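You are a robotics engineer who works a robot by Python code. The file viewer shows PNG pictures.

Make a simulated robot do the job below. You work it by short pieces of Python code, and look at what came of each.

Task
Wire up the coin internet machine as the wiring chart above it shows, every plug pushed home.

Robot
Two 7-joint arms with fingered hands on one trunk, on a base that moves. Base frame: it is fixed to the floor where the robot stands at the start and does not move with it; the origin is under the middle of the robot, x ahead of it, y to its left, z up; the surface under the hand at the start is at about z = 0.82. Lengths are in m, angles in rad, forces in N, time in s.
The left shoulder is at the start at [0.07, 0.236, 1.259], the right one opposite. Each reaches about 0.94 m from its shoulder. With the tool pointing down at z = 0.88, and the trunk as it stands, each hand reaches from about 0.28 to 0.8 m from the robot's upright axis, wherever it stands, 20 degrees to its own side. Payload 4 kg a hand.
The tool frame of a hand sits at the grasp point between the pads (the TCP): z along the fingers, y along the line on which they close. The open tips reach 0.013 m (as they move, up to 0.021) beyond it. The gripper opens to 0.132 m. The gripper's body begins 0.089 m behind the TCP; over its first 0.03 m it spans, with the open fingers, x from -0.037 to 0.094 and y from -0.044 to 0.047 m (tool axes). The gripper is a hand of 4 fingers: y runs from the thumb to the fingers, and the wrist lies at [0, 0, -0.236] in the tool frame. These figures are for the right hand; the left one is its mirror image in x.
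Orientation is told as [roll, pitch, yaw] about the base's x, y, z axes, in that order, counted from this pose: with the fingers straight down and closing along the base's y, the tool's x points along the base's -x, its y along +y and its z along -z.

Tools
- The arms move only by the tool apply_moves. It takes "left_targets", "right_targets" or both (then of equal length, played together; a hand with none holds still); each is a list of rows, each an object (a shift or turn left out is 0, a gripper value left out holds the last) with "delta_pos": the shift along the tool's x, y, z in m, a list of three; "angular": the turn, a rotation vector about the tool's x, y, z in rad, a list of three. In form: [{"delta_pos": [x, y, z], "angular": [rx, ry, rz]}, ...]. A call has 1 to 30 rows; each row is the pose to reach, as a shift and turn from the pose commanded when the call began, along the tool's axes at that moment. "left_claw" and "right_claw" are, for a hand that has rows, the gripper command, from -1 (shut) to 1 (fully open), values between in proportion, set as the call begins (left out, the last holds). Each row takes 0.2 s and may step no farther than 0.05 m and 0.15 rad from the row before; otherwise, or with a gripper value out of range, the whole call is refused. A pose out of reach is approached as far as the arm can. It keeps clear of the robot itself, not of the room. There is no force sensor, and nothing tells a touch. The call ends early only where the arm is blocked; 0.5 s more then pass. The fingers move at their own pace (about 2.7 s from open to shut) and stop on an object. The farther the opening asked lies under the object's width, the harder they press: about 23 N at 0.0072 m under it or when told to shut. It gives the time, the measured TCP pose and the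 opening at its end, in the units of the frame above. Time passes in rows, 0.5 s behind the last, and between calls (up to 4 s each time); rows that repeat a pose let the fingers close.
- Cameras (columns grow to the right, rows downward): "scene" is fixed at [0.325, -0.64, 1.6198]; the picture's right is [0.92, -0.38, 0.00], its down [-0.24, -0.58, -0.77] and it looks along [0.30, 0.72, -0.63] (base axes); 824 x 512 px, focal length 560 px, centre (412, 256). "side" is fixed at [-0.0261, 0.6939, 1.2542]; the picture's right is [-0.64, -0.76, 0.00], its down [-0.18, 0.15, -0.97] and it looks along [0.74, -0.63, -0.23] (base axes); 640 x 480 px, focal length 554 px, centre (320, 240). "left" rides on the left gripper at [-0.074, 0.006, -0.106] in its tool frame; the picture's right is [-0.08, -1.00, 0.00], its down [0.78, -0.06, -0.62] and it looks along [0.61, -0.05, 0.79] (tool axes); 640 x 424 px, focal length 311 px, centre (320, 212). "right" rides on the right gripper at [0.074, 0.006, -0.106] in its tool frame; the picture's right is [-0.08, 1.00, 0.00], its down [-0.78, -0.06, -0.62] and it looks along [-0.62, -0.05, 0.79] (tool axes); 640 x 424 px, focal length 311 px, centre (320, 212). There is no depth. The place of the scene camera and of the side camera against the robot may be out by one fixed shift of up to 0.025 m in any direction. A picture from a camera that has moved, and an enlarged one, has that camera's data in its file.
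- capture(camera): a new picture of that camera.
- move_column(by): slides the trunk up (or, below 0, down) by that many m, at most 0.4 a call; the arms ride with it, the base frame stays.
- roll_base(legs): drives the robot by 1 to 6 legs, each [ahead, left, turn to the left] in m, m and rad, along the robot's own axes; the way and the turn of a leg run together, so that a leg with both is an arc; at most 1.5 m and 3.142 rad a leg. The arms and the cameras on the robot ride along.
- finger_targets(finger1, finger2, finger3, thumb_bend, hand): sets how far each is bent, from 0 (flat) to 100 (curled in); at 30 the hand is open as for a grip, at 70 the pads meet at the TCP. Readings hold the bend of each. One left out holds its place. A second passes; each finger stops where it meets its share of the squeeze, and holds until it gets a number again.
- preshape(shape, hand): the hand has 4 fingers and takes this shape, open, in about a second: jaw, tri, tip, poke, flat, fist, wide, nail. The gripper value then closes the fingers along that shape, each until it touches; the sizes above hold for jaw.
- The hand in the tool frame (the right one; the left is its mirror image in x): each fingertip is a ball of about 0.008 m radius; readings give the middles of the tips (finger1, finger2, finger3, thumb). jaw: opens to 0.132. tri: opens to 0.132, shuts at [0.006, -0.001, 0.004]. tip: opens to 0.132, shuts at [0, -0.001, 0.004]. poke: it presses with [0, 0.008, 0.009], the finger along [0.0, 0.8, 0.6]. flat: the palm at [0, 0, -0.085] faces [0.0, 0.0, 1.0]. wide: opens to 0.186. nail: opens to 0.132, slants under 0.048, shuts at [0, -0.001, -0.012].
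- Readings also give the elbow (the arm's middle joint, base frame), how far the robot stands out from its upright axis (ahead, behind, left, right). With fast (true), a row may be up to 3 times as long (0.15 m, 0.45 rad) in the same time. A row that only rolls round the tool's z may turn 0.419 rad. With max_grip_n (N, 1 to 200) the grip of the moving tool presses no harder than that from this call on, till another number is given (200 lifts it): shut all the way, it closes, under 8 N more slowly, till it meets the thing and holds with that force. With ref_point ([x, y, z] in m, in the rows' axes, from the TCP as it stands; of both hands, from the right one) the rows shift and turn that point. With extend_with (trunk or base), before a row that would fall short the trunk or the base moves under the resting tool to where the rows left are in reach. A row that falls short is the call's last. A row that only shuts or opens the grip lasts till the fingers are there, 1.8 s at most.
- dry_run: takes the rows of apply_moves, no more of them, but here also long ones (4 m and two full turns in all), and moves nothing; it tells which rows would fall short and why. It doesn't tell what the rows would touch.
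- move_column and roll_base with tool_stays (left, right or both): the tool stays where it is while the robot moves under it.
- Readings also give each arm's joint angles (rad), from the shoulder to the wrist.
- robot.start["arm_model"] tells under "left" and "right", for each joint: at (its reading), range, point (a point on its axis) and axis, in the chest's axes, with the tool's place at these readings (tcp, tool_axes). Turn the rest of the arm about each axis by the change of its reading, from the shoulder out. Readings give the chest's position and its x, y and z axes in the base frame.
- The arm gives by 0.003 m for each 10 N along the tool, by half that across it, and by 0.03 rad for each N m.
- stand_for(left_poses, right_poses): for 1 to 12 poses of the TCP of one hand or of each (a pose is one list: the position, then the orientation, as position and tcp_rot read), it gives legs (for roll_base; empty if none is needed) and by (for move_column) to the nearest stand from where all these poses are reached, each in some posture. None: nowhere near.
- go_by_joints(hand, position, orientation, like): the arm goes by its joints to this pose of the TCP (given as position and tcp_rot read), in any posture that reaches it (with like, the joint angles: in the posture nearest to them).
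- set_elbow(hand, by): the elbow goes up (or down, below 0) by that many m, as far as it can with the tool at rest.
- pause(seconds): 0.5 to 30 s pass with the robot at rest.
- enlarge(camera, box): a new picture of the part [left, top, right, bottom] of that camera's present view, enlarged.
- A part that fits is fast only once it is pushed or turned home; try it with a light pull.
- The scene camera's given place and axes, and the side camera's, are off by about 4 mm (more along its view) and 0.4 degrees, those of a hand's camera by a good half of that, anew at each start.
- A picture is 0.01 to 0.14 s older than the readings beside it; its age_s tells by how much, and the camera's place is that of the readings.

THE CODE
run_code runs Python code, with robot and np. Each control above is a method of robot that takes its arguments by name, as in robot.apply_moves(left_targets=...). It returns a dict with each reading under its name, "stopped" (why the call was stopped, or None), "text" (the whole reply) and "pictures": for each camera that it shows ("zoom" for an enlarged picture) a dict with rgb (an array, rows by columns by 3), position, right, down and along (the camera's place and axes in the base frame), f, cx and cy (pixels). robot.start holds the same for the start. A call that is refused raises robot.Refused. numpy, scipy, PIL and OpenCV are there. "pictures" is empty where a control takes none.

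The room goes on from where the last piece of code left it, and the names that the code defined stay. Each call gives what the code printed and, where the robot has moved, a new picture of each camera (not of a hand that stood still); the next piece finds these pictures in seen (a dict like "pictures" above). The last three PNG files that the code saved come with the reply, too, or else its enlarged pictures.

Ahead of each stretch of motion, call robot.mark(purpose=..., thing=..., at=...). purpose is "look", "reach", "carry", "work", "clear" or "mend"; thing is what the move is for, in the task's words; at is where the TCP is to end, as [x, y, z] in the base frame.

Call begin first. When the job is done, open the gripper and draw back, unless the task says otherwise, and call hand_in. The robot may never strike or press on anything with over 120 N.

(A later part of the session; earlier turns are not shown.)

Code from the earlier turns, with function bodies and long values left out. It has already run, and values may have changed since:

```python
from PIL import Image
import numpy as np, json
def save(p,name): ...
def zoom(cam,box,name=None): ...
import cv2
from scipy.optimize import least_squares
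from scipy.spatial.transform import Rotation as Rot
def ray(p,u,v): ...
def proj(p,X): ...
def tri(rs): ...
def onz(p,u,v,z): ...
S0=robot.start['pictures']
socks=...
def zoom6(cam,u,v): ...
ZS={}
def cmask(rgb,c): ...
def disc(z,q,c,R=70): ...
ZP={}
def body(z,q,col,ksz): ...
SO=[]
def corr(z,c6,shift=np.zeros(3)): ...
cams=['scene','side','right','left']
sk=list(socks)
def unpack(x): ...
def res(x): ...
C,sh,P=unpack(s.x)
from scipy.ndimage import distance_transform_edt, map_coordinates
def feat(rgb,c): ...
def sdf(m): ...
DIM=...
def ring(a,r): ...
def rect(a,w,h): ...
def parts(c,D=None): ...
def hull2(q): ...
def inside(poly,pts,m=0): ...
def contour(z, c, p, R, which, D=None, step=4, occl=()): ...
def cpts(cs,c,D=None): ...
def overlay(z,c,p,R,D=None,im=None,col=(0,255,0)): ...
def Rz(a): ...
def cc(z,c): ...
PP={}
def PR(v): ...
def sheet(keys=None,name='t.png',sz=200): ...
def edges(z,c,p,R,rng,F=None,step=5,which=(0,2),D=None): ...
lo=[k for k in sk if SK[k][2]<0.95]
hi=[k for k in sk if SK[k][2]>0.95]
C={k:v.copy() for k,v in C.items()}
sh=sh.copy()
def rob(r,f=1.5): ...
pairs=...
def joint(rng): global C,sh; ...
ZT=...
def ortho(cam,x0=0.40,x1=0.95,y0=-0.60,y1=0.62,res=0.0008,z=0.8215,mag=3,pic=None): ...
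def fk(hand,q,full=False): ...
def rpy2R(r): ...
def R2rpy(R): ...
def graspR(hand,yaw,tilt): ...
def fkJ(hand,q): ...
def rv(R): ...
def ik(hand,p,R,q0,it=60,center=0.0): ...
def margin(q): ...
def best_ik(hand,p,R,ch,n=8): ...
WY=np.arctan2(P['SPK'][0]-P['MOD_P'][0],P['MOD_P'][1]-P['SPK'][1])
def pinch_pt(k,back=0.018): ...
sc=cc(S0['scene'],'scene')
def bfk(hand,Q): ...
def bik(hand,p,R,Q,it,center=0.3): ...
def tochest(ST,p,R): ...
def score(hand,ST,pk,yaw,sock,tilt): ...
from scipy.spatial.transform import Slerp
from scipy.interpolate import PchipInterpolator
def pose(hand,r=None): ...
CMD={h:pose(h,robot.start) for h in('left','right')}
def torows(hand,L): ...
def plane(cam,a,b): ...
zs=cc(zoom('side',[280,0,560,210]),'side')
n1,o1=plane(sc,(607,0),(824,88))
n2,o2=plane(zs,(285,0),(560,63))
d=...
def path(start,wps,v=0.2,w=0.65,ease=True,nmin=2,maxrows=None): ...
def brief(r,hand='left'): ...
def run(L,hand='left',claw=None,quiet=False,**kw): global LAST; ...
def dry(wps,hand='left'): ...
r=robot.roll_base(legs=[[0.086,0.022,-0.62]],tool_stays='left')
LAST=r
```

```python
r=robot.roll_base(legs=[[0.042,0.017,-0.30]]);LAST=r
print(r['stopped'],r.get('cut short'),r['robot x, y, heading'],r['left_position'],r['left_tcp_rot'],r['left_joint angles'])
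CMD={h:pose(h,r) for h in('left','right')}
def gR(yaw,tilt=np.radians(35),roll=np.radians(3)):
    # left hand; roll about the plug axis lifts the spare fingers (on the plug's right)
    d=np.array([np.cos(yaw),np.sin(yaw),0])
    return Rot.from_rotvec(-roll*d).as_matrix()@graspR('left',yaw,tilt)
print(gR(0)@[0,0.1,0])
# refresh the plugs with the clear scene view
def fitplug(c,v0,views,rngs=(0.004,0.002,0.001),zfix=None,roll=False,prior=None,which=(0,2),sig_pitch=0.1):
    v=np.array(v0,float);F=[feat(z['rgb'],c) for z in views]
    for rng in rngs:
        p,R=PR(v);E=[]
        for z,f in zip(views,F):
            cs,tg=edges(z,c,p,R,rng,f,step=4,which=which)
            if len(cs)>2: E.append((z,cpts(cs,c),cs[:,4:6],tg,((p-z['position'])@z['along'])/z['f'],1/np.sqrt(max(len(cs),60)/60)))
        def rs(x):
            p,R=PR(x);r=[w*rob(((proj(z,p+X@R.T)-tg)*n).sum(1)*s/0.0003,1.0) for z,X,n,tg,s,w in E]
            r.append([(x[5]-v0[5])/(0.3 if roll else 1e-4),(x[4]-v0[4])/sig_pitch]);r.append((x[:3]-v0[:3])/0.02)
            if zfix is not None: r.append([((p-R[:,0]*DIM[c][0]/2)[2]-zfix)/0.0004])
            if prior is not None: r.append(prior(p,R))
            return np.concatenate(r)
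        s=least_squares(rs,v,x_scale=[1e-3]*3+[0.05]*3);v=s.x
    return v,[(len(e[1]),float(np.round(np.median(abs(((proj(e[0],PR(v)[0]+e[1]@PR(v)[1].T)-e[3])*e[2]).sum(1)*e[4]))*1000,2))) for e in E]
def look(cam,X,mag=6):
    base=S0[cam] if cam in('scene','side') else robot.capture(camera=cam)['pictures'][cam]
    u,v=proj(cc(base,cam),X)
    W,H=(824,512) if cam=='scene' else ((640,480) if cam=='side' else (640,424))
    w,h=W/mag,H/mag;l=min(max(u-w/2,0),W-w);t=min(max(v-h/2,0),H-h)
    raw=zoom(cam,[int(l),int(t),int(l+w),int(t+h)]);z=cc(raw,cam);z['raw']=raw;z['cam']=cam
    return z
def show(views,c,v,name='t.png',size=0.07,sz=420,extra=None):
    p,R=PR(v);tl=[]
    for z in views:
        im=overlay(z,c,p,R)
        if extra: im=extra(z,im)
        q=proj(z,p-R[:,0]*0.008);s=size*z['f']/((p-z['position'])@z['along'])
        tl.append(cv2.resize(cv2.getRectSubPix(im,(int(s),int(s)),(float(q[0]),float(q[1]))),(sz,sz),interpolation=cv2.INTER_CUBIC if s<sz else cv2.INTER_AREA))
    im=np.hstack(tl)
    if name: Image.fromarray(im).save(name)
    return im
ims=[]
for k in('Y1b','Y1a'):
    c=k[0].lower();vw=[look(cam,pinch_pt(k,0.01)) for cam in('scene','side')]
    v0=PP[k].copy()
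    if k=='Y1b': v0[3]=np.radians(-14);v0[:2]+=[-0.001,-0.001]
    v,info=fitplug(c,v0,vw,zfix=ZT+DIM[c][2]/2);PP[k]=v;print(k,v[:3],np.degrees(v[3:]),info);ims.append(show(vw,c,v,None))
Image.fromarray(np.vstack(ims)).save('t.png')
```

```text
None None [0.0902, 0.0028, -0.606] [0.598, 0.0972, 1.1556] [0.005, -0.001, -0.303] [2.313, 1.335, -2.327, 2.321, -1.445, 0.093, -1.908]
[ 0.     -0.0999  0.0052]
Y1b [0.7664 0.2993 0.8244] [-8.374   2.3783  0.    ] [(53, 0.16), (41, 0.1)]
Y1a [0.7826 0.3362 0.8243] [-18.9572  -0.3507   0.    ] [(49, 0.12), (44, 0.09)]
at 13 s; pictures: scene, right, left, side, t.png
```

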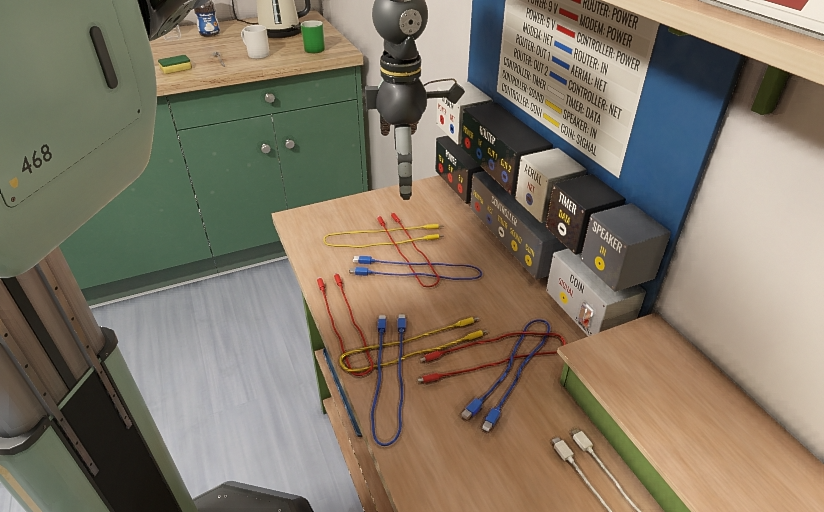

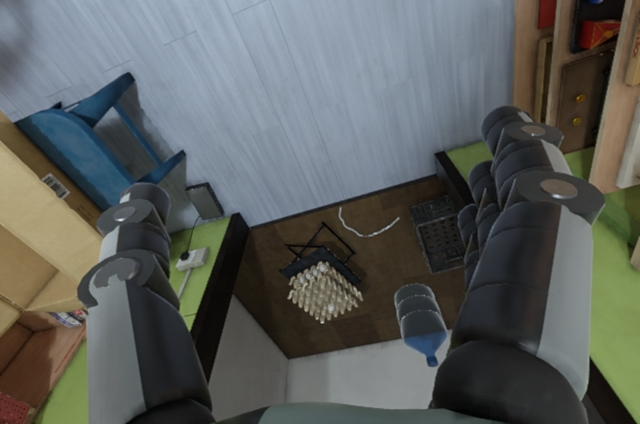

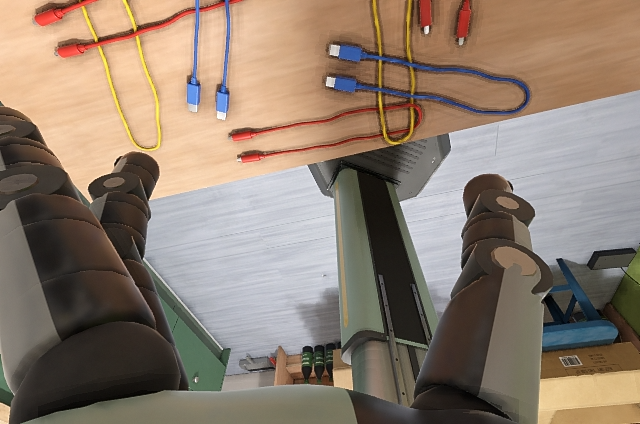

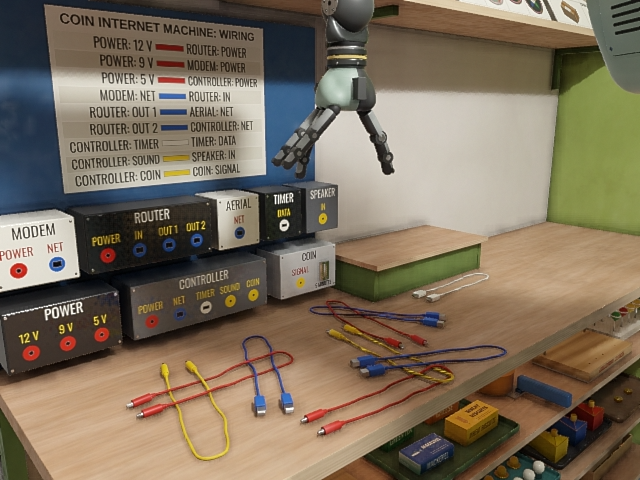

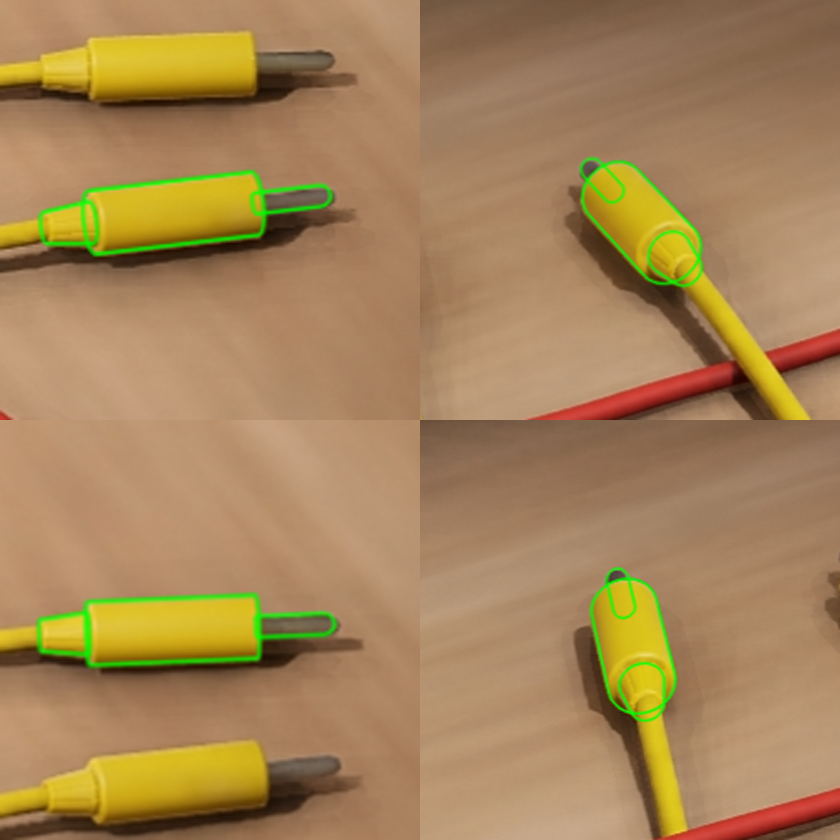

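```python
# left camera correction kept in the camera's own axes
B0=np.c_[S0['left']['right'],S0['left']['down'],S0['left']['along']]
CL=np.r_[B0.T@C['left'][:3],B0.T@C['left'][3:]]
def corrL(z,c6):
    B=np.c_[z['right'],z['down'],z['along']]
    return corr(z,np.r_[B@c6[:3],B@c6[3:]])
def cc(z,c):
    if c=='left': return corrL(z,CL)
    return corr(z,C[c],sh if c in('scene','side') else 0)
# keep this view of the left camera for the calibration
CAL=[]
for k in('B1a','B1b','B2a','B2b','R2a','R2b'):
    z=look('left',pinch_pt(k,0.01));CAL.append((k,z['raw'],1))
BALL=np.array([0,-0.0005,0.0045])
def tcp_for(ballpt,R): return ballpt-R@BALL
k='Y1b';yaw=PP[k][3];Rg=gR(yaw)
g=pinch_pt(k,0.021);g[2]=ZT+0.0095
d=np.array([np.cos(yaw),np.sin(yaw),0])
hover=tcp_for(g+[0,0,0.035]-0.012*d,Rg)
p0,R0=CMD['left']
mid=(np.array([0.66,0.21,1.05]),gR(np.radians(-100),np.radians(18),0))
Rs=gR(WY)
print(dry([mid,(hover+[-0.01,-0.01,0.06],gR(yaw-0.35,np.radians(32))),(hover,Rg),(tcp_for(g,Rg),Rg),(np.array([0.72,0.43,0.98]),gR(0.1)),(P['C_C']-[0.06,0,0],Rs),(P['C_C']-[0.02,0,0],Rs),(P['COIN']-[0.02,0,0],Rs)]))
```

```text
left hand would fall short: row 3, 4, 5, 6, 7, 8 (row 3: joint 3, 7 at its end (1 is at the shoulder); short by 0.025 m and 2.461 rad; another posture of the arm reaches the last pose; with extend_with the robot looks for a place from which the rows are in reach)
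left fingertips at the last pose, as now bent (base frame): [[0.837, -0.133, 0.873], [0.865, -0.103, 0.871], [0.874, -0.13, 0.9], [0.861, 0.047, 0.864]]
at 13 s; pictures: scene, side, 172_zoom.png, 174_zoom.png, 176_zoom.png
```

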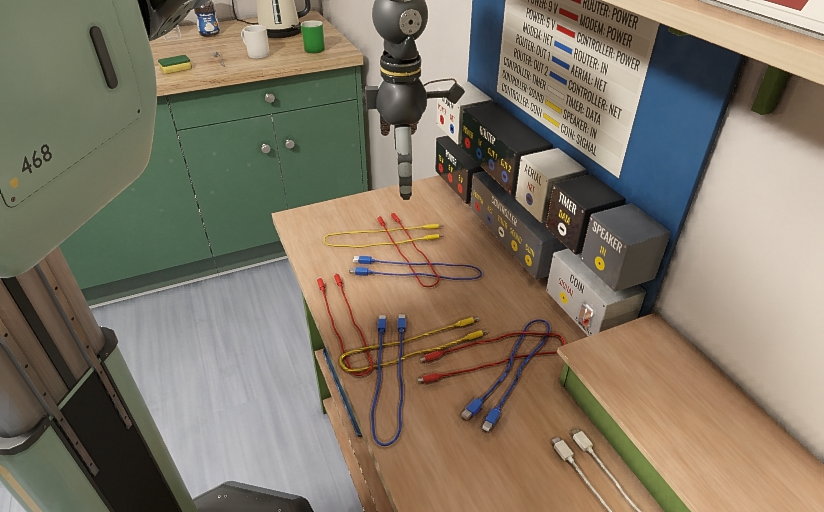

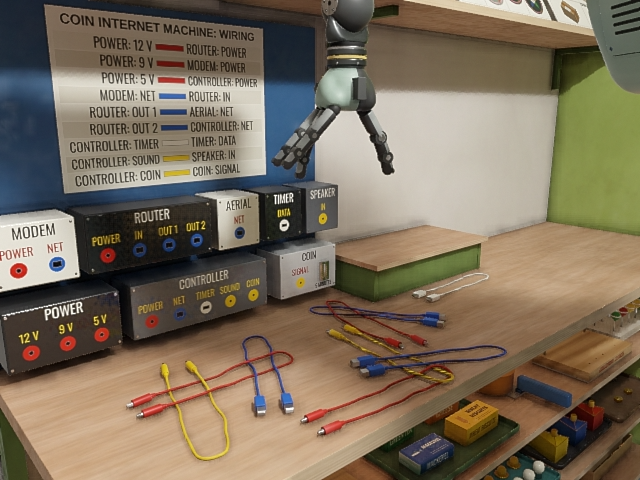

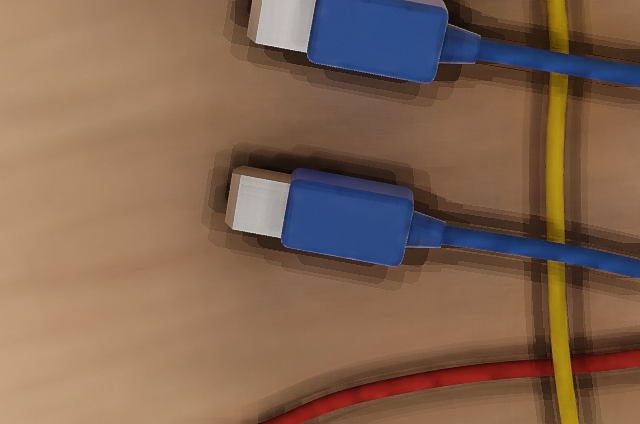

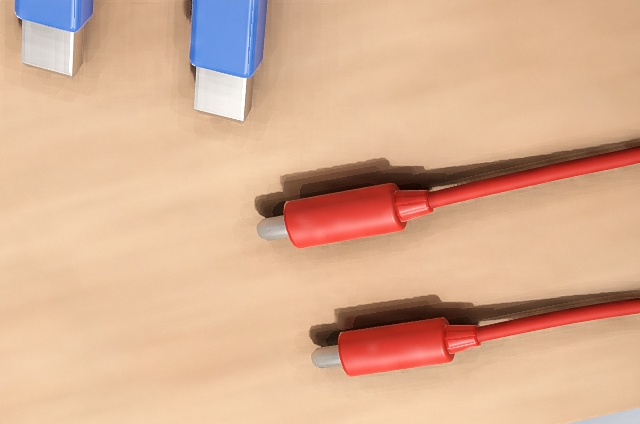

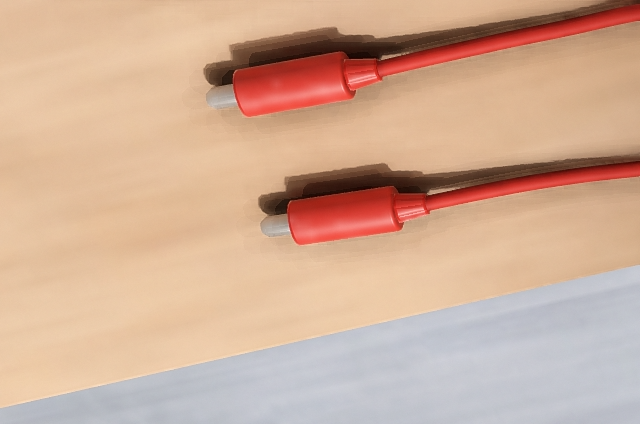

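```python
def torows(hand,L):
    p0,R0=CMD[hand];out=[];prev=np.zeros(3)
    for p,R in L:
        a=Rot.from_matrix(R0.T@R).as_rotvec();n=np.linalg.norm(a)
        if n>1e-6:
            b=a*(1-2*np.pi/n)
            if np.linalg.norm(b-prev)<np.linalg.norm(a-prev): a=b
        prev=a;out.append({'delta_pos':(R0.T@(p-p0)).tolist(),'angular':a.tolist()})
    return out
W1=[mid,(hover+[-0.01,-0.01,0.06],gR(yaw-0.35,np.radians(32))),(hover,Rg)]
print(dry(W1+[(tcp_for(g,Rg),Rg),(np.array([0.72,0.43,0.98]),gR(0.1)),(P['C_C']-[0.06,0,0],Rs),(P['C_C']-[0.02,0,0],Rs),(P['COIN']-[0.02,0,0],Rs)]))
L=path(CMD['left'],W1,w=0.72);print(len(L));print(dry(L))
```

```text
every row is in reach
left fingertips at the last pose, as now bent (base frame): [[0.837, -0.133, 0.873], [0.865, -0.103, 0.871], [0.874, -0.13, 0.9], [0.861, 0.047, 0.864]]
26
every row is in reach
left fingertips at the last pose, as now bent (base frame): [[0.69, 0.208, 0.869], [0.722, 0.232, 0.867], [0.727, 0.203, 0.896], [0.744, 0.38, 0.86]]
at 13 s; pictures: scene, side
```

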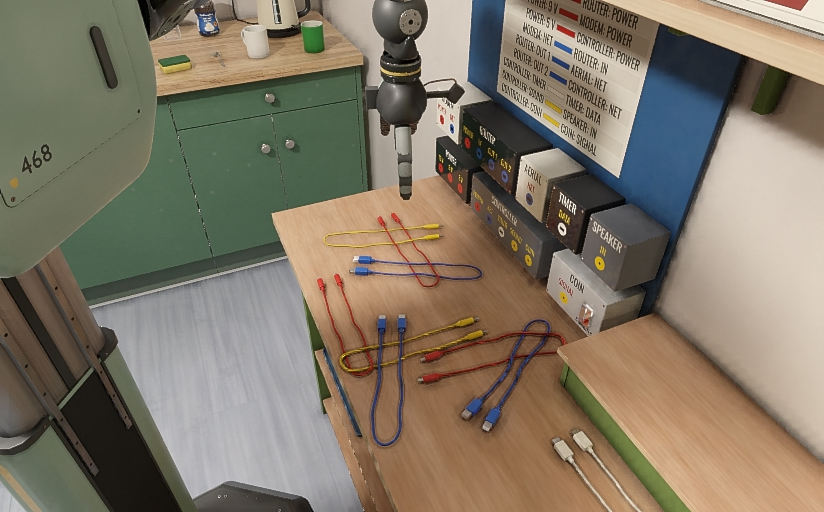

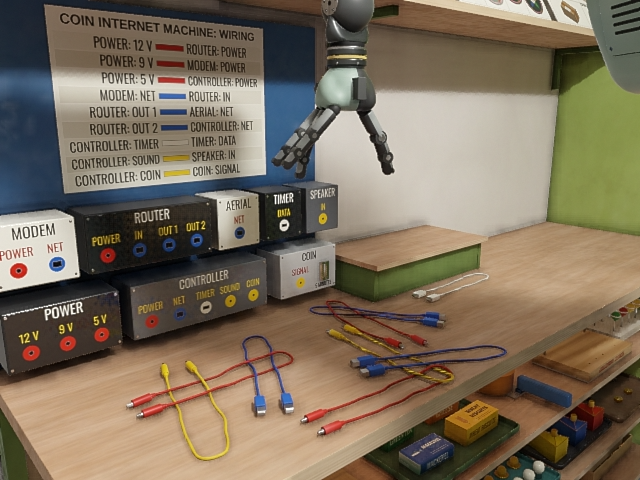

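```python
def claw(w): return 2*w/0.132-1
robot.mark(purpose='reach',thing='yellow lead plug',at=tcp_for(g,Rg).tolist())
r=run(L,claw=claw(0.026))
print(r['left_fingertips'],r['left_bend'])
z1=look('side',hover,4);save(z1,'z1.png');z2=look('scene',hover,4);save(z2,'z2.png')
```

```text
t 19.8 stopped None | pos [0.7291 0.3063 0.8689] err mm [-2.   2.1  1.6] rot err [-0.0002 -0.0011 -0.0021] | grip 0.0255 q [1.237, 1.445, -2.58, 1.621, 0.335, -0.363, 0.475] chest z 1.4467
[[-0.0227, 0.1013, -0.0118], [0.0, 0.0204, 0.0049], [0.0232, 0.0983, -0.0081], [0.0011, -0.0228, 0.0045]] [1.0, 62.0, 5.0, 62.0]
at 20 s; pictures: scene, left, side, z1.png, z2.png
```

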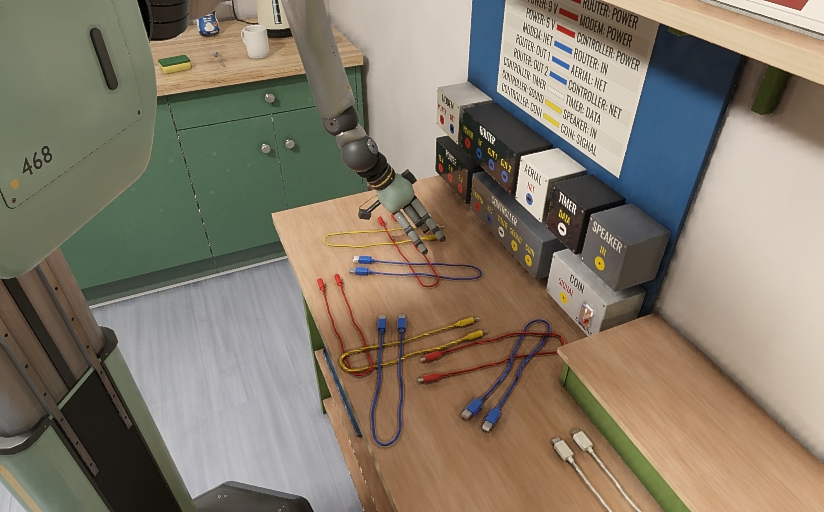

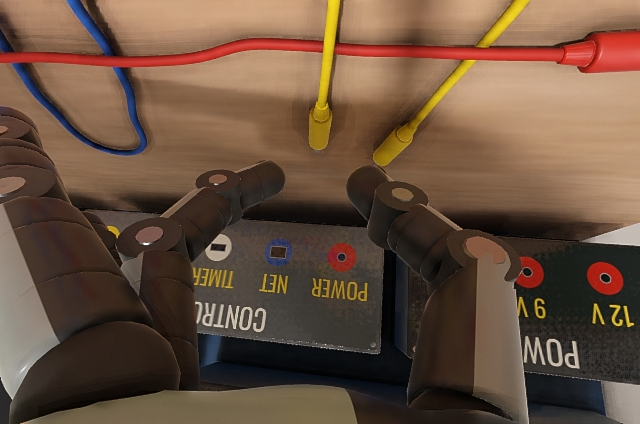

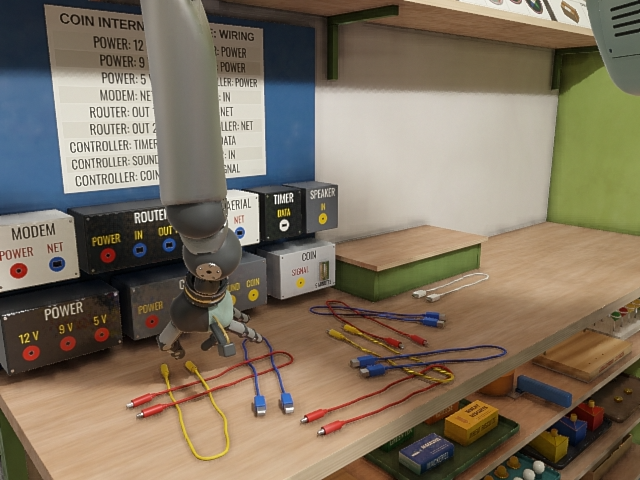

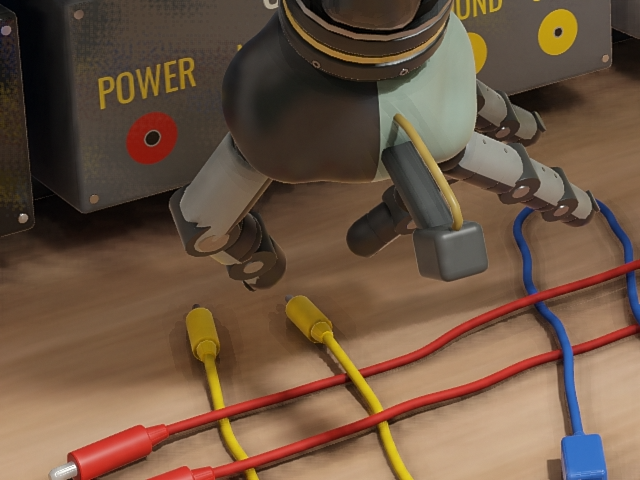

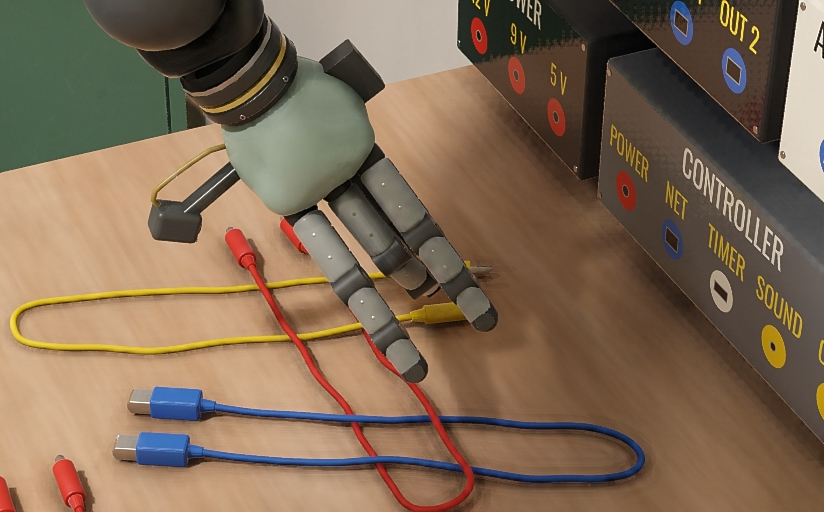

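```python
NW=np.array([np.cos(WY),np.sin(WY),0]);LW=np.array([-np.sin(WY),np.cos(WY),0]);UP=np.array([0,0,1.])
RD=0.012
def disc_edges(z,X,c,rng=0.003,n=48,F=None,rad=None):
    F=feat(z['rgb'],c) if F is None else F;rad=RD if rad is None else rad
    out=[];Hh,Ww=F.shape
    for a in np.linspace(0,2*np.pi,n,endpoint=False):
        u=np.cos(a)*LW+np.sin(a)*UP;ts=np.arange(-rng,rng,0.00005)
        q=proj(z,X+np.outer(rad+ts,u))
        if q.min()<1 or q[:,0].max()>Ww-2 or q[:,1].max()>Hh-2: continue
        v=map_coordinates(F,[q[:,1]-0.5,q[:,0]-0.5],order=1)
        j=np.where((v[:-1]>0)&(v[1:]<=0))[0]
        if len(j)==0: continue
        j=j[np.argmin(abs(ts[j]))];out.append(q[j]+(q[j+1]-q[j])*v[j]/(v[j]-v[j+1]))
    return np.array(out).reshape(-1,2)
def wallpts(z,q,X):
    D=z['along'][None]+np.outer((q[:,0]-z['cx'])/z['f'],z['right'])+np.outer((q[:,1]-z['cy'])/z['f'],z['down'])
    t=((X-z['position'])@NW)/(D@NW);Y=z['position']+D*t[:,None]-X
    return np.c_[Y@LW,Y@UP]
def sockfeat(z,k):
    c=socks[k][2];x=cv2.GaussianBlur(z['rgb'],(0,0),0.8).astype(float)
    if c=='w':
        q=proj(z,P[k]);s=int(0.02*z['f']/((P[k]-z['position'])@z['along']));g_=x.mean(2)
        pa=g_[max(int(q[1])-s,0):int(q[1])+s,max(int(q[0])-s,0):int(q[0])+s]
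        return (g_-(np.percentile(pa,92)*0.62+np.percentile(pa,35)*0.38))/255
    return feat(z['rgb'],c)
def fitdisc(z,k,X0=None,rngs=(0.005,0.003,0.001,0.0006)):
    """socket centre as seen in view z, on the wall plane through X0"""
    X=(P[k] if X0 is None else X0).copy();F=sockfeat(z,k);rad=RD
    for rng in rngs:
        q=disc_edges(z,X,None,rng,F=F,rad=rad,n=72)
        if len(q)<8: return None
        w=wallpts(z,q,X)
        s=least_squares(lambda x:np.r_[rob((np.linalg.norm(w-x[:2],axis=1)-x[2])/0.00015,1.0),(x[2]-RD)/0.0002],[0,0,rad],x_scale=1e-3)
        X=X+s.x[0]*LW+s.x[1]*UP;rad=s.x[2]
    e=np.linalg.norm(w-s.x[:2],axis=1)-rad;ok=abs(e)<0.0003
    return X,rad,q[ok],float(np.std(e[ok]))
SV=[] # socket views: (socket, camera, raw picture, edge points, view id)
for k in sk:
    for cam in('scene','side'):
        z=ZS[k,cam][0];f=fitdisc(cc(z,cam),k)
        if f: SV.append((k,cam,z,f[2][::3],0))
        print(k,cam,np.round((f[0]-P[k])*1000,2),round(f[1]*1000,2),len(f[2]),round(f[3]*1000,2),end=' | ')
    print()
for k,cam,z,uv in SO:
    if cam=='right':
        f=fitdisc(cc(z,cam),k);SV.append((k,cam,z,f[2][::3],0))
for k in('C_P','C_N','C_T','P9','P12'):
    z=look('left',P[k]);f=fitdisc(z,k)
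    print(k,np.round((f[0]-P[k])*1000,2),round(f[1]*1000,2),len(f[2]),round(f[3]*1000,2));SV.append((k,'left',z['raw'],f[2][::2],2))
ims=[]
for k in('Y1b','Y1a'):
    z=look('left',pinch_pt(k,0.012),4);CAL.append((k,z['raw'],2));ims.append(show([z],'y',PP[k],None))
Image.fromarray(np.hstack(ims)).save('t.png')
zt=look('left',pose('left')[0],3);p,R=pose('left');im=zt['rgb'].copy()
for t in LAST['left_fingertips']:
    X=p+R@np.array(t);q=proj(zt,X);cv2.circle(im,(int(q[0]),int(q[1])),int(0.008*zt['f']/((X-zt['position'])@zt['along'])),(0,255,0),1)
Image.fromarray(im).save('z1.png')
zt=look('side',pose('left')[0],6);im=zt['rgb'].copy()
for t in LAST['left_fingertips']:
    X=p+R@np.array(t);q=proj(zt,X);cv2.circle(im,(int(q[0]),int(q[1])),int(0.008*zt['f']/((X-zt['position'])@zt['along'])),(0,255,0),1)
Image.fromarray(im).save('z2.png');print(LAST['left_elbow'])
```

```text
MOD_P scene [ 0.   -0.06 -0.02] 12.03 72 0.05 | MOD_P side [ 0.   -0.13  0.04] 12.06 72 0.02 | 
MOD_N scene [ 0.01 -0.24  0.06] 11.9 72 0.07 | MOD_N side [ 0.   -0.1  -0.02] 12.03 72 0.02 | 
RT_P scene [ 0.   -0.19 -0.  ] 12.66 65 0.18 | RT_P side [ 0.   -0.2   0.03] 12.59 72 0.05 | 
RT_IN scene [ 0.02 -0.72  0.36] 12.66 43 0.1 | RT_IN side [ 0.   -0.13  0.  ] 12.57 72 0.06 | 
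RT_O1 scene [-0.    0.07  0.41] 12.3 63 0.12 | RT_O1 side [ 0.   -0.09 -0.12] 12.68 72 0.06 | 
RT_O2 scene [ 0.   -0.09  0.  ] 12.22 72 0.07 | RT_O2 side [ 0.   -0.11 -0.06] 12.77 72 0.05 | 
AER scene [ 0.   -0.1  -0.03] 11.86 72 0.06 | AER side [ 0.   -0.15  0.05] 12.04 72 0.04 | 
TIM scene [ 0.   -0.06 -0.02] 11.99 72 0.04 | TIM side [ 0.   -0.15  0.04] 12.05 72 0.05 | 
SPK scene [ 0.   -0.04 -0.07] 12.28 72 0.06 | SPK side [ 0.   -0.19  0.02] 12.4 72 0.04 | 
P12 scene [ 0.02 -0.78  0.42] 12.45 45 0.11 | P12 side [ 0.   -0.12  0.01] 12.42 72 0.04 | 
P9 scene [ 0.01 -0.32  0.19] 12.6 52 0.16 | P9 side [ 0.   -0.13 -0.  ] 12.49 72 0.05 | 
P5 scene [ 0.01 -0.47  0.22] 12.59 50 0.15 | P5 side [ 0.   -0.05 -0.06] 12.41 72 0.11 | 
C_P scene [ 0.   -0.12 -0.01] 12.42 72 0.13 | C_P side [ 0.   -0.08 -0.  ] 12.27 72 0.03 | 
C_N scene [ 0.   -0.17  0.  ] 11.59 70 0.09 | C_N side [ 0.   -0.18  0.03] 12.14 72 0.06 | 
C_T scene [ 0.   -0.15  0.06] 12.03 72 0.04 | C_T side [ 0.   -0.11 -0.01] 12.04 72 0.04 | 
C_S scene [ 0.   -0.09  0.05] 12.43 72 0.11 | C_S side [ 0.   -0.11 -0.03] 12.35 72 0.04 | 
C_C scene [ 0.   -0.07  0.03] 12.37 72 0.08 | C_C side [ 0.   -0.11  0.01] 12.37 72 0.04 | 
COIN scene [ 0.   -0.09  0.02] 12.2 72 0.04 | COIN side [ 0.   -0.14  0.04] 12.21 72 0.04 | 
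C_P [ 0.06 -2.4   1.04] 12.29 72 0.07
C_N [ 0.07 -3.03  1.11] 12.13 72 0.06
C_T [ 0.08 -3.64  0.92] 12.19 53 0.03
P9 [ 0.01 -0.43  1.14] 12.39 50 0.03
P12 [-0.01  0.4   1.18] 12.41 72 0.03
[0.5144, 0.4089, 1.403]
at 20 s; pictures: t.png, z1.png, z2.png
```

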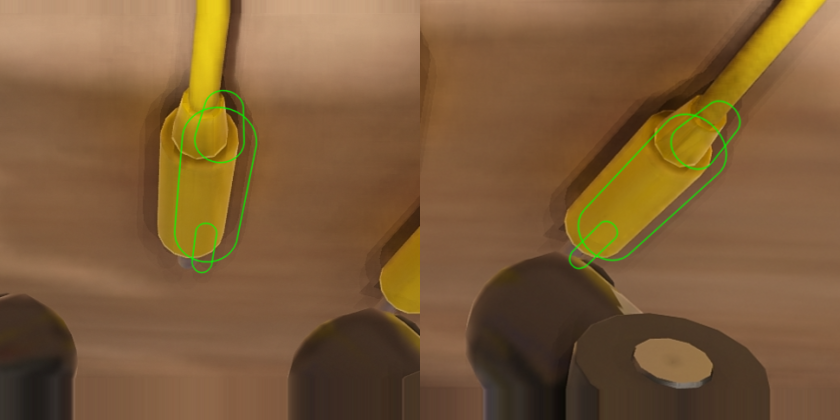

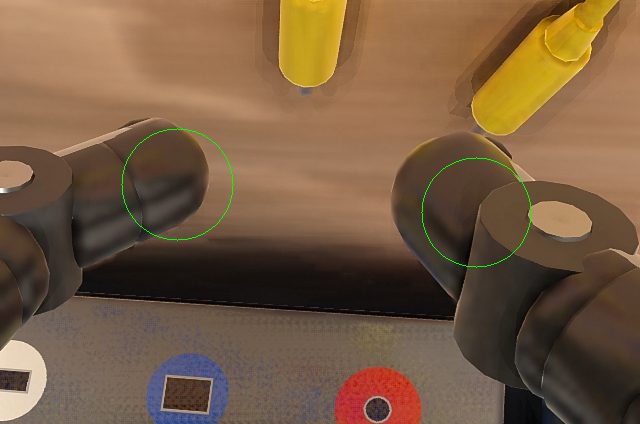

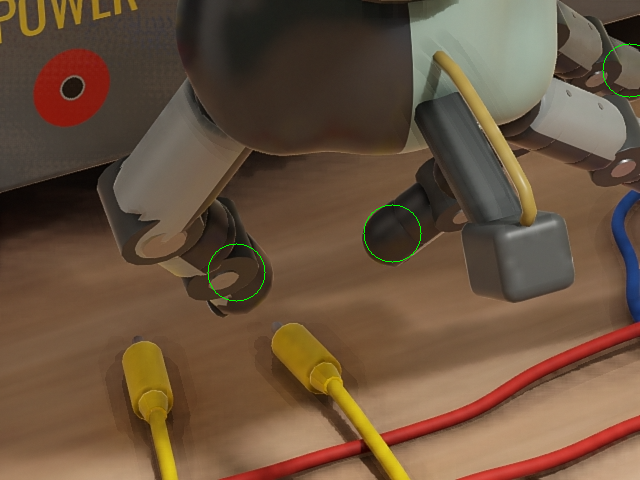

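```python
def ball_edge(z,X,rad,angs,rng=0.0045,it=4):
    """circle fit of a dark fingertip against a lighter ground; returns pixel of its centre"""
    G=cv2.GaussianBlur(z['rgb'].astype(float).mean(2),(0,0),1.0);q=proj(z,X);s=z['f']/((X-z['position'])@z['along']);rr=rad*s
    for i in range(it):
        pts=[]
        for a in np.radians(angs):
            u=np.array([np.cos(a),np.sin(a)]);ts=np.arange(-rng*s,rng*s,0.5)+rr;w=q+np.outer(ts,u)
            v=map_coordinates(G,[w[:,1]-0.5,w[:,0]-0.5],order=1);pts.append(w[np.argmax(np.gradient(v))])
        pts=np.array(pts)
        o=least_squares(lambda x:rob(np.linalg.norm(pts-x[:2],axis=1)-x[2],1.5),[*q,rr]);q=o.x[:2];rr=o.x[2];rng*=0.6
    return q,rr/s
p,R=pose('left');tips=np.array(LAST['left_fingertips'])
zt=look('left',p,3);TIPO=[]
for i,rad,angs in((1,0.008,np.arange(-95,70,4)),(3,0.0097,np.arange(150,290,4))):
    X=p+R@tips[i];q,rr=ball_edge(zt,X+zt['right']*-0.003+zt['down']*-0.002,rad,angs,0.002);print(q,rr,proj(zt,X));TIPO.append(('left',zt['raw'],X,q,2))
zs_=look('side',p,6);X=p+R@tips[1];q,rr=ball_edge(zs_,X,0.008,np.arange(50,215,4),0.003);print(q,rr,proj(zs_,X));TIPO.append(('side',zs_['raw'],X,q,2))
PV=[(k,cam,z,0) for (k,cam),(z,q) in ZP.items()]+[(k,'left',z,vid) for k,z,vid in CAL]
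FE2={}
def bundle(rng,use_plugs=True,verbose=True):
    global C,sh,CL,ZT
    vids=sorted(set(v[4] for v in SV if v[1]=='left')|set(v[3] for v in PV if v[1]=='left'))
    def cam_of(z,cam,C,sh,CL,VN,vid):
        if cam=='left': return corrL(z,CL+VN[vid])
        return corr(z,C[cam],sh if cam in('scene','side') else 0)
    E=[];ks=list(PP0)
    for n,(k,cam,z,vid) in enumerate(PV):
        c=k[0].lower();p,R=PR(PP0[k]);q=cc(z,cam)
        if n not in FE2: FE2[n]=feat(z['rgb'],c)
        cs,tg=edges(q,c,p,R,rng,FE2[n],step=8 if cam!='left' else 14)
        if len(cs)>3: E.append((k,cam,z,vid,cpts(cs,c),cs[:,4:6],tg,((p-q['position'])@q['along'])/q['f']))
    n0=27;n1=n0+3*len(sk);n2=n1+5*len(ks);n3=n2+6*len(vids)
    def un(x):
        return ({c:x[6*i:6*i+6] for i,c in enumerate(cams[:3])},x[24:27],x[18:24],{k:x[n0+3*i:n0+3+3*i] for i,k in enumerate(sk)},
          {k:np.r_[x[n1+5*i:n1+5+5*i],0] for i,k in enumerate(ks)},{v:x[n2+6*i:n2+6+6*i] for i,v in enumerate(vids)},x[-1])
    def rs(x):
        C,sh,CL,Ps,Pp,VN,zt=un(x);r=[]
        for k,cam,z,q,vid in SV:
            zz=cam_of(z,cam,C,sh,CL,VN,vid);w=wallpts(zz,q,Ps[k]);e=np.linalg.norm(w,axis=1);e=e-e.mean()*0.9-RD*0.1-0.00002
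            r.append(rob(e/(0.0003 if cam!='scene' else 0.0006)))
        for k,cam,z,vid,X,n,tg,s in E:
            zz=cam_of(z,cam,C,sh,CL,VN,vid);p,R=PR(Pp[k]);r.append(rob(((proj(zz,p+X@R.T)-tg)*n).sum(1)*s/0.0006))
        for cam,z,X,q,vid in TIPO:
            zz=cam_of(z,cam,C,sh,CL,{v:np.zeros(6) for v in vids},vid);r.append((proj(zz,X)-q)*((X-z['position'])@z['along'])/z['f']/0.0005)
        for c in cams[:3]:
            f=1 if c in('scene','side') else 0.6
            r+=[C[c][:3]/(0.003*f),C[c][3:]/(0.005*f)]
        r+=[CL[:3]/0.002,CL[3:]/0.003,sh/0.015]
        for v in vids: r+=[VN[v][:3]/0.0004,VN[v][3:]/0.0012]
        for L_ in(lo,hi):
            zz=np.array([Ps[k][2] for k in L_]);r.append((zz-zz.mean())/0.0001)
        A=np.array([Ps[k] for k in sk]);co=np.polyfit(A[:,1],A[:,0],1);r.append((A[:,0]-np.polyval(co,A[:,1]))/0.0001)
        r.append([(np.linalg.norm(Ps[a]-Ps[b])-0.055)/0.0001 for a,b in pairs])
        for k in ks:
            p,R=PR(Pp[k]);c=k[0].lower()
            r.append([Pp[k][4]/0.03,rob(((p-R[:,0]*DIM[c][0]/2)[2]-DIM[c][2]/2-zt)/0.0003)])
        return np.concatenate(r)
    x0=np.concatenate([C[c] for c in cams[:3]]+[CL,sh]+[P[k] for k in sk]+[PP0[k][:5] for k in ks]+[np.zeros(6*len(vids)),[ZT]])
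    s=least_squares(rs,x0,x_scale=0.001,max_nfev=12)
    Cn,sh,CL,Ps,Pp,VN,ZT=un(s.x);C.update(Cn);P.update(Ps);PP0.update(Pp)
    if verbose: print('med',np.median(abs(s.fun)),'ZT',ZT,'CL',CL,'sh',sh,{v:VN[v] for v in vids})
PP0={k:v.copy() for k,v in PP.items()}
CL[:3]+=[0.003,0.0015,0]
for rng in(0.004,0.0015): bundle(rng)
print(C)
WY=np.arctan2(P['SPK'][0]-P['MOD_P'][0],P['MOD_P'][1]-P['SPK'][1]);NW=np.array([np.cos(WY),np.sin(WY),0]);LW=np.array([-np.sin(WY),np.cos(WY),0]);print(np.degrees(WY))
for k in sk: print(k,P[k])
for k in PP0: PP[k]=PP0[k].copy();print(k,PP[k][:3],np.degrees(PP[k][3:5]))
for cam,z,X,q,vid in TIPO: print(cam,(proj(cc(z,cam),X)-q)*((X-z['position'])@z['along'])/z['f']*1000)
show([cc(z,'left') for k,z,v in CAL if k=='Y1b']+[look('side',pinch_pt('Y1b'))],'y',PP['Y1b']);
```

```text
[153.4005 175.7703] 0.007792251734400287 [177.5143 184.7234]
[459.2872 201.7117] 0.009776579239314487 [476.6994 212.0865]
[389.3883 238.1552] 0.007370677088551086 [392.2992 233.5425]
med 0.1729058750549189 ZT 0.8203524314439464 CL [ 0.0032  0.0023  0.0008  0.0013 -0.0006 -0.0009] sh [-0.0128 -0.0141 -0.0059] {0: array([-0.0002,  0.0003, -0.0003, -0.0004,  0.0004, -0.0009]), 1: array([-0.0004,  0.0001, -0.0001, -0.0001, -0.0017,  0.0001]), 2: array([-0.0003, -0.0003,  0.0004,  0.0008, -0.    ,  0.0005])}
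med 0.16743529174314944 ZT 0.8202717680305998 CL [ 0.0032  0.0023  0.0009  0.0016 -0.0005 -0.001 ] sh [-0.0128 -0.0141 -0.006 ] {0: array([-0.0002,  0.0003, -0.0003, -0.0004,  0.0003, -0.0011]), 1: array([-0.0003,  0.0001, -0.0001, -0.0001, -0.0016,  0.0002]), 2: array([-0.0003, -0.0003,  0.0004,  0.0008,  0.    ,  0.0006])}
{'scene': array([-0.0014, -0.0017, -0.0009,  0.0086, -0.0007,  0.0049]), 'side': array([0.0009, 0.0011, 0.0007, 0.0006, 0.0032, 0.0046]), 'right': array([-0.0014,  0.    ,  0.0002,  0.0023,  0.0035, -0.0023]), 'left': array([-0.0003, -0.0007,  0.0008, -0.0017,  0.0005,  0.0011])}
1.3252920481473112
MOD_P [0.8674 0.5158 1.0075]
MOD_N [0.8687 0.4609 1.0075]
RT_P [0.8705 0.3809 1.0075]
RT_IN [0.8719 0.326  1.0075]
RT_O1 [0.873  0.2711 1.0075]
RT_O2 [0.8743 0.2161 1.0074]
AER [0.8765 0.1218 1.0075]
TIM [0.8791 0.0118 1.0075]
SPK [ 0.8815 -0.0961  1.0074]
P12 [0.8675 0.5133 0.8725]
P9 [0.8688 0.4583 0.8725]
P5 [0.8701 0.4034 0.8725]
C_P [0.8721 0.3136 0.8725]
C_N [0.8734 0.2585 0.8725]
C_T [0.8746 0.2036 0.8725]
C_S [0.8759 0.1486 0.8725]
C_C [0.8771 0.0936 0.8725]
COIN [ 0.88   -0.0312  0.8725]
R1a [0.6974 0.4221 0.8259] [94.7387  1.0962]
R1b [0.6607 0.422  0.8262] [89.0249  0.5985]
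Y1a [0.7816 0.3356 0.8255] [-18.5208   0.1536]
Y1b [0.7653 0.2987 0.8257] [-8.3106  2.1455]
B1a [0.5658 0.2863 0.8263] [150.4006   0.9582]
B1b [0.5463 0.2515 0.8264] [151.8763   0.4432]
R2a [0.504  0.2518 0.8257] [87.7071 -0.1108]
R2b [0.4667 0.2525 0.8256] [86.3791 -0.1258]
B2a [0.5845 0.0746 0.8264] [67.7519  1.7742]
B2b [0.5485 0.0873 0.8268] [68.3869  2.7669]
Y2a [0.7143 0.0227 0.8257] [-0.904  -0.2764]
Y2b [ 0.7139 -0.0148  0.8257] [ 0.8598 -0.4389]
R3a [ 0.5885 -0.033   0.8253] [182.0059  -0.2667]
R3b [ 0.5662 -0.0757  0.8255] [173.9363  -0.0974]
B3a [ 0.6102 -0.1679  0.8264] [205.1434  -0.1253]
B3b [ 0.6304 -0.1996  0.8263] [216.1529   0.2106]
Wa [ 0.7525 -0.2712  0.8251] [93.8686  0.1651]
Wb [ 0.7147 -0.2736  0.8252] [93.8855  0.1036]
left [ 0.9987 -0.1343]
left [0.5133 0.1764]
side [-0.3355 -0.2695]
at 20 s; pictures: t.png
```

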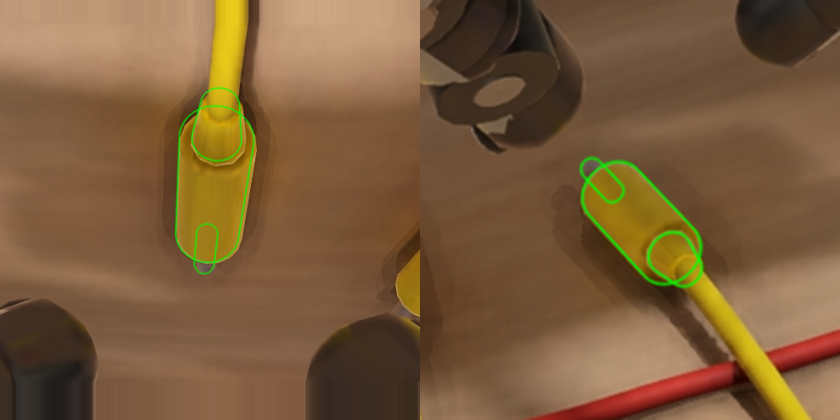

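```python
def chest(r=None):
    r=LAST if r is None else r
    return np.array(r['chest position']),np.array(r['chest axes']).T
def selfmotion(hand='left',r=None):
    r=LAST if r is None else r
    cp,cR=chest(r);q0=np.array(r[hand+'_joint angles']);p,R,J,pt=fkJ(hand,q0)
    print('fk check',cp+cR@p-pose(hand,r)[0])
    for sgn in(1,-1):
        q=q0.copy();prev=None
        for i in range(70):
            pp,RR,J,pt=fkJ(hand,q);n=np.linalg.svd(J)[2][-1]
            if prev is None: n=n*sgn
            elif n@prev<0: n=-n
            prev=n;q=q+0.06*n
            for _ in range(2):
                pp,RR,J,pt=fkJ(hand,q);q=q+np.linalg.pinv(J)@np.r_[p-pp,rv(R@RR.T)]
            if margin(q)<-0.1: break
            if i%6==0: print(sgn,np.round(q,2),round(margin(q),2),cp+cR@pt[3],round(np.linalg.svd(J*np.r_[1,1,1,.3,.3,.3][:,None])[1][-1],3))
selfmotion()
```

```text
fk check [-0.0028  0.0006  0.0004]
1 [ 1.27  1.44 -2.63  1.62  0.34 -0.37  0.48] -0.06 [0.5156 0.4074 1.4031] 0.089
-1 [ 1.2   1.45 -2.53  1.62  0.33 -0.36  0.47] 0.03 [0.5117 0.4107 1.4017] 0.095
-1 [ 0.97  1.48 -2.26  1.62  0.3  -0.35  0.43] 0.3 [0.5034 0.4175 1.3987] 0.108
-1 [ 0.73  1.49 -2.    1.62  0.28 -0.35  0.41] 0.57 [0.4977 0.422  1.3963] 0.114
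-1 [ 0.48  1.5  -1.74  1.62  0.27 -0.34  0.39] 0.83 [0.493  0.4254 1.3944] 0.119
-1 [ 0.24  1.5  -1.47  1.63  0.25 -0.34  0.37] 0.89 [0.4885 0.4285 1.3924] 0.121
-1 [-0.    1.49 -1.21  1.63  0.23 -0.34  0.35] 0.89 [0.4838 0.4316 1.3903] 0.123
-1 [-0.25  1.48 -0.94  1.63  0.22 -0.33  0.33] 0.89 [0.4781 0.4352 1.3875] 0.124
-1 [-0.48  1.46 -0.67  1.63  0.19 -0.33  0.3 ] 0.67 [0.4698 0.4401 1.3833] 0.121
-1 [-0.69  1.4  -0.4   1.63  0.14 -0.32  0.24] 0.46 [0.455  0.4477 1.3752] 0.095
-1 [-0.83  1.29 -0.13  1.63  0.04 -0.31  0.12] 0.32 [0.4248 0.4589 1.3563] 0.083
-1 [-0.85  1.11  0.07  1.63 -0.11 -0.32 -0.05] 0.31 [0.3808 0.4651 1.3229] 0.108
-1 [-0.79  0.92  0.24  1.62 -0.27 -0.34 -0.24] 0.36 [0.337  0.4571 1.2815] 0.13
at 20 s; pictures: none, as the robot has not moved
```

```python
def sync(hand='left'): CMD[hand]=pose(hand)
sync()
TL=np.radians(36);RL=np.radians(1)
def grasp_pose(v,back=0.021,h=0.0102,tilt=None,roll=None):
    p,R=PR(v);Rg=gR(v[3],TL if tilt is None else tilt,RL if roll is None else roll)
    g=p-R[:,0]*back;g[2]=ZT+h
    return tcp_for(g,Rg),Rg
G=grasp_pose(PP['Y1b'])
robot.mark(purpose='reach',thing='yellow lead plug',at=G[0].tolist())
r=run(path(CMD['left'],[(G[0]+[0,0,0.012],G[1]),G],v=0.05));print(r['left_fingertips'])
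vw=[look('left',pinch_pt('Y1b'),3),look('side',pinch_pt('Y1b')),look('scene',pinch_pt('Y1b'))]
show(vw,'y',PP['Y1b'],size=0.08,sz=500);
```

```text
t 21.5 stopped None | pos [0.7434 0.3013 0.8352] err mm [ 1.5 -0.4  1.1] rot err [ 0.0018 -0.0021  0.0013] | grip 0.0256 q [0.951, 1.328, -2.342, 1.487, 0.351, -0.403, 0.527] chest z 1.448
[[-0.0226, 0.1028, -0.0115], [0.0, 0.0204, 0.0049], [0.0232, 0.101, -0.0102], [0.0003, -0.0232, 0.0027]]
at 22 s; pictures: scene, left, side, t.png
```

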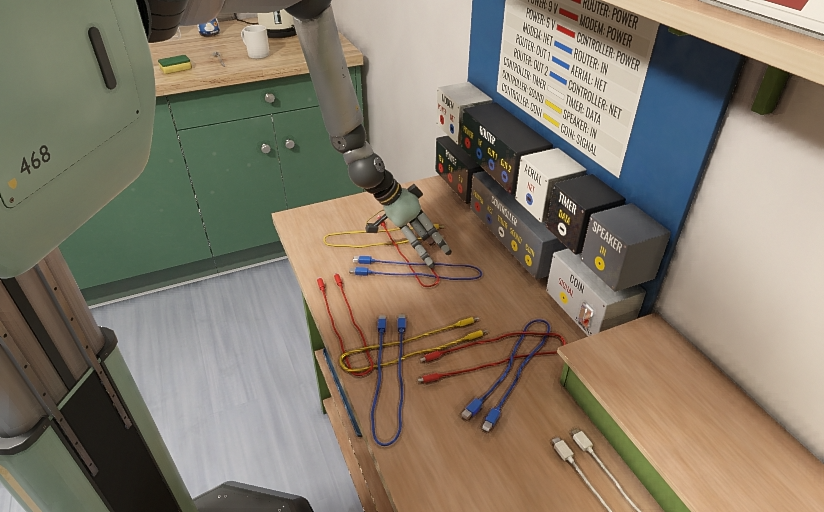

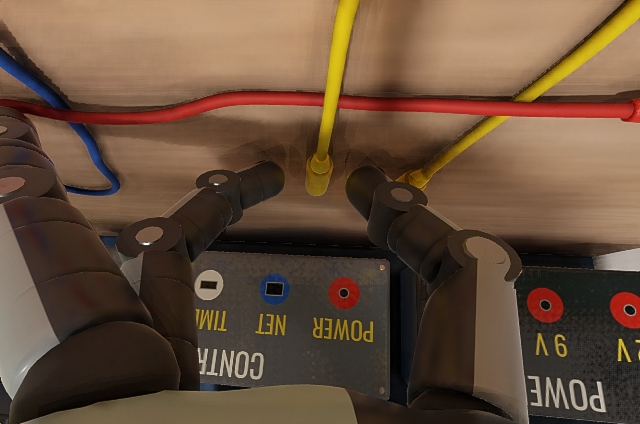

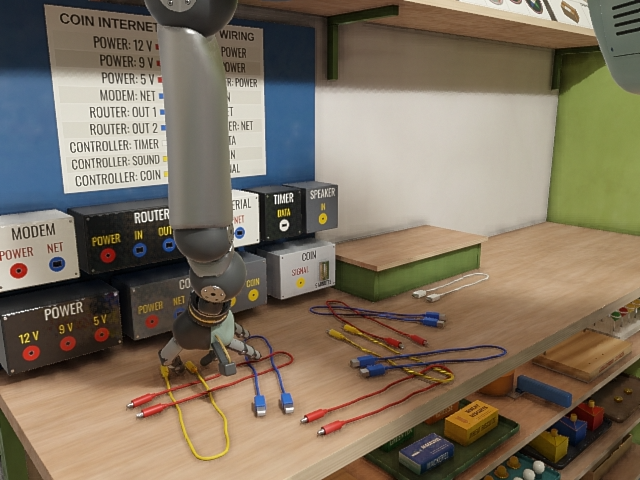

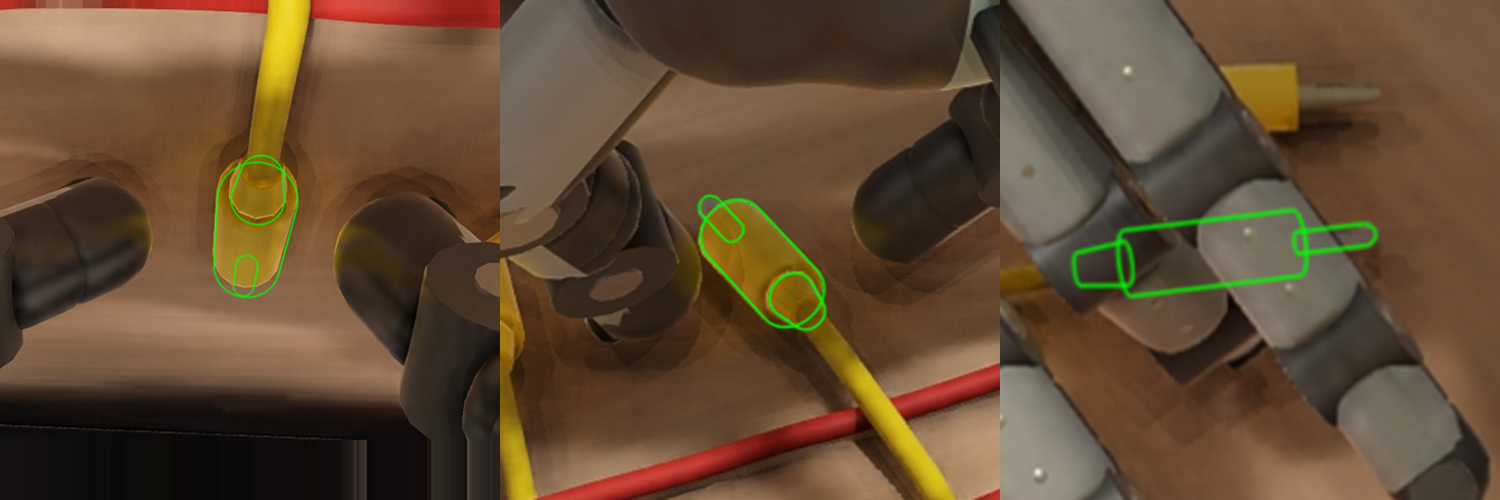

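```python
p,R=pose('left');tips=np.array(LAST['left_fingertips'])
zt=look('left',p,3);zs_=look('side',p,6)
out=[]
for i,rad,angs in((1,0.008,np.arange(-95,70,4)),(3,0.0097,np.arange(150,290,4))):
    X=p+R@tips[i];q,rr=ball_edge(zt,X,rad,angs,0.002);print(q,rr,proj(zt,X),X-[0,0,ZT]);out.append(q)
X=p+R@tips[1];q,rr=ball_edge(zs_,X,0.008,np.arange(50,215,4),0.003);print(q,rr,proj(zs_,X))
print(tri([ray(zt,*out[0]),ray(zs_,*q)]))
save(zs_,'z1.png');save(look('left',p,5),'z2.png')
```

```text
[172.8943 176.5388] 0.007691017131243059 [177.3092 185.0881] [0.7433 0.2806 0.0113]
[472.4367 202.3747] 0.009142065654895741 [485.0111 216.0697] [0.7485 0.324  0.0126]
[390.5664 234.6063] 0.00744530818484893 [390.4813 233.665 ]
(array([0.7477, 0.2785, 0.8287]), [np.float64(0.000230956954961), np.float64(0.0002309569549609158)])
at 22 s; pictures: z1.png, z2.png
```

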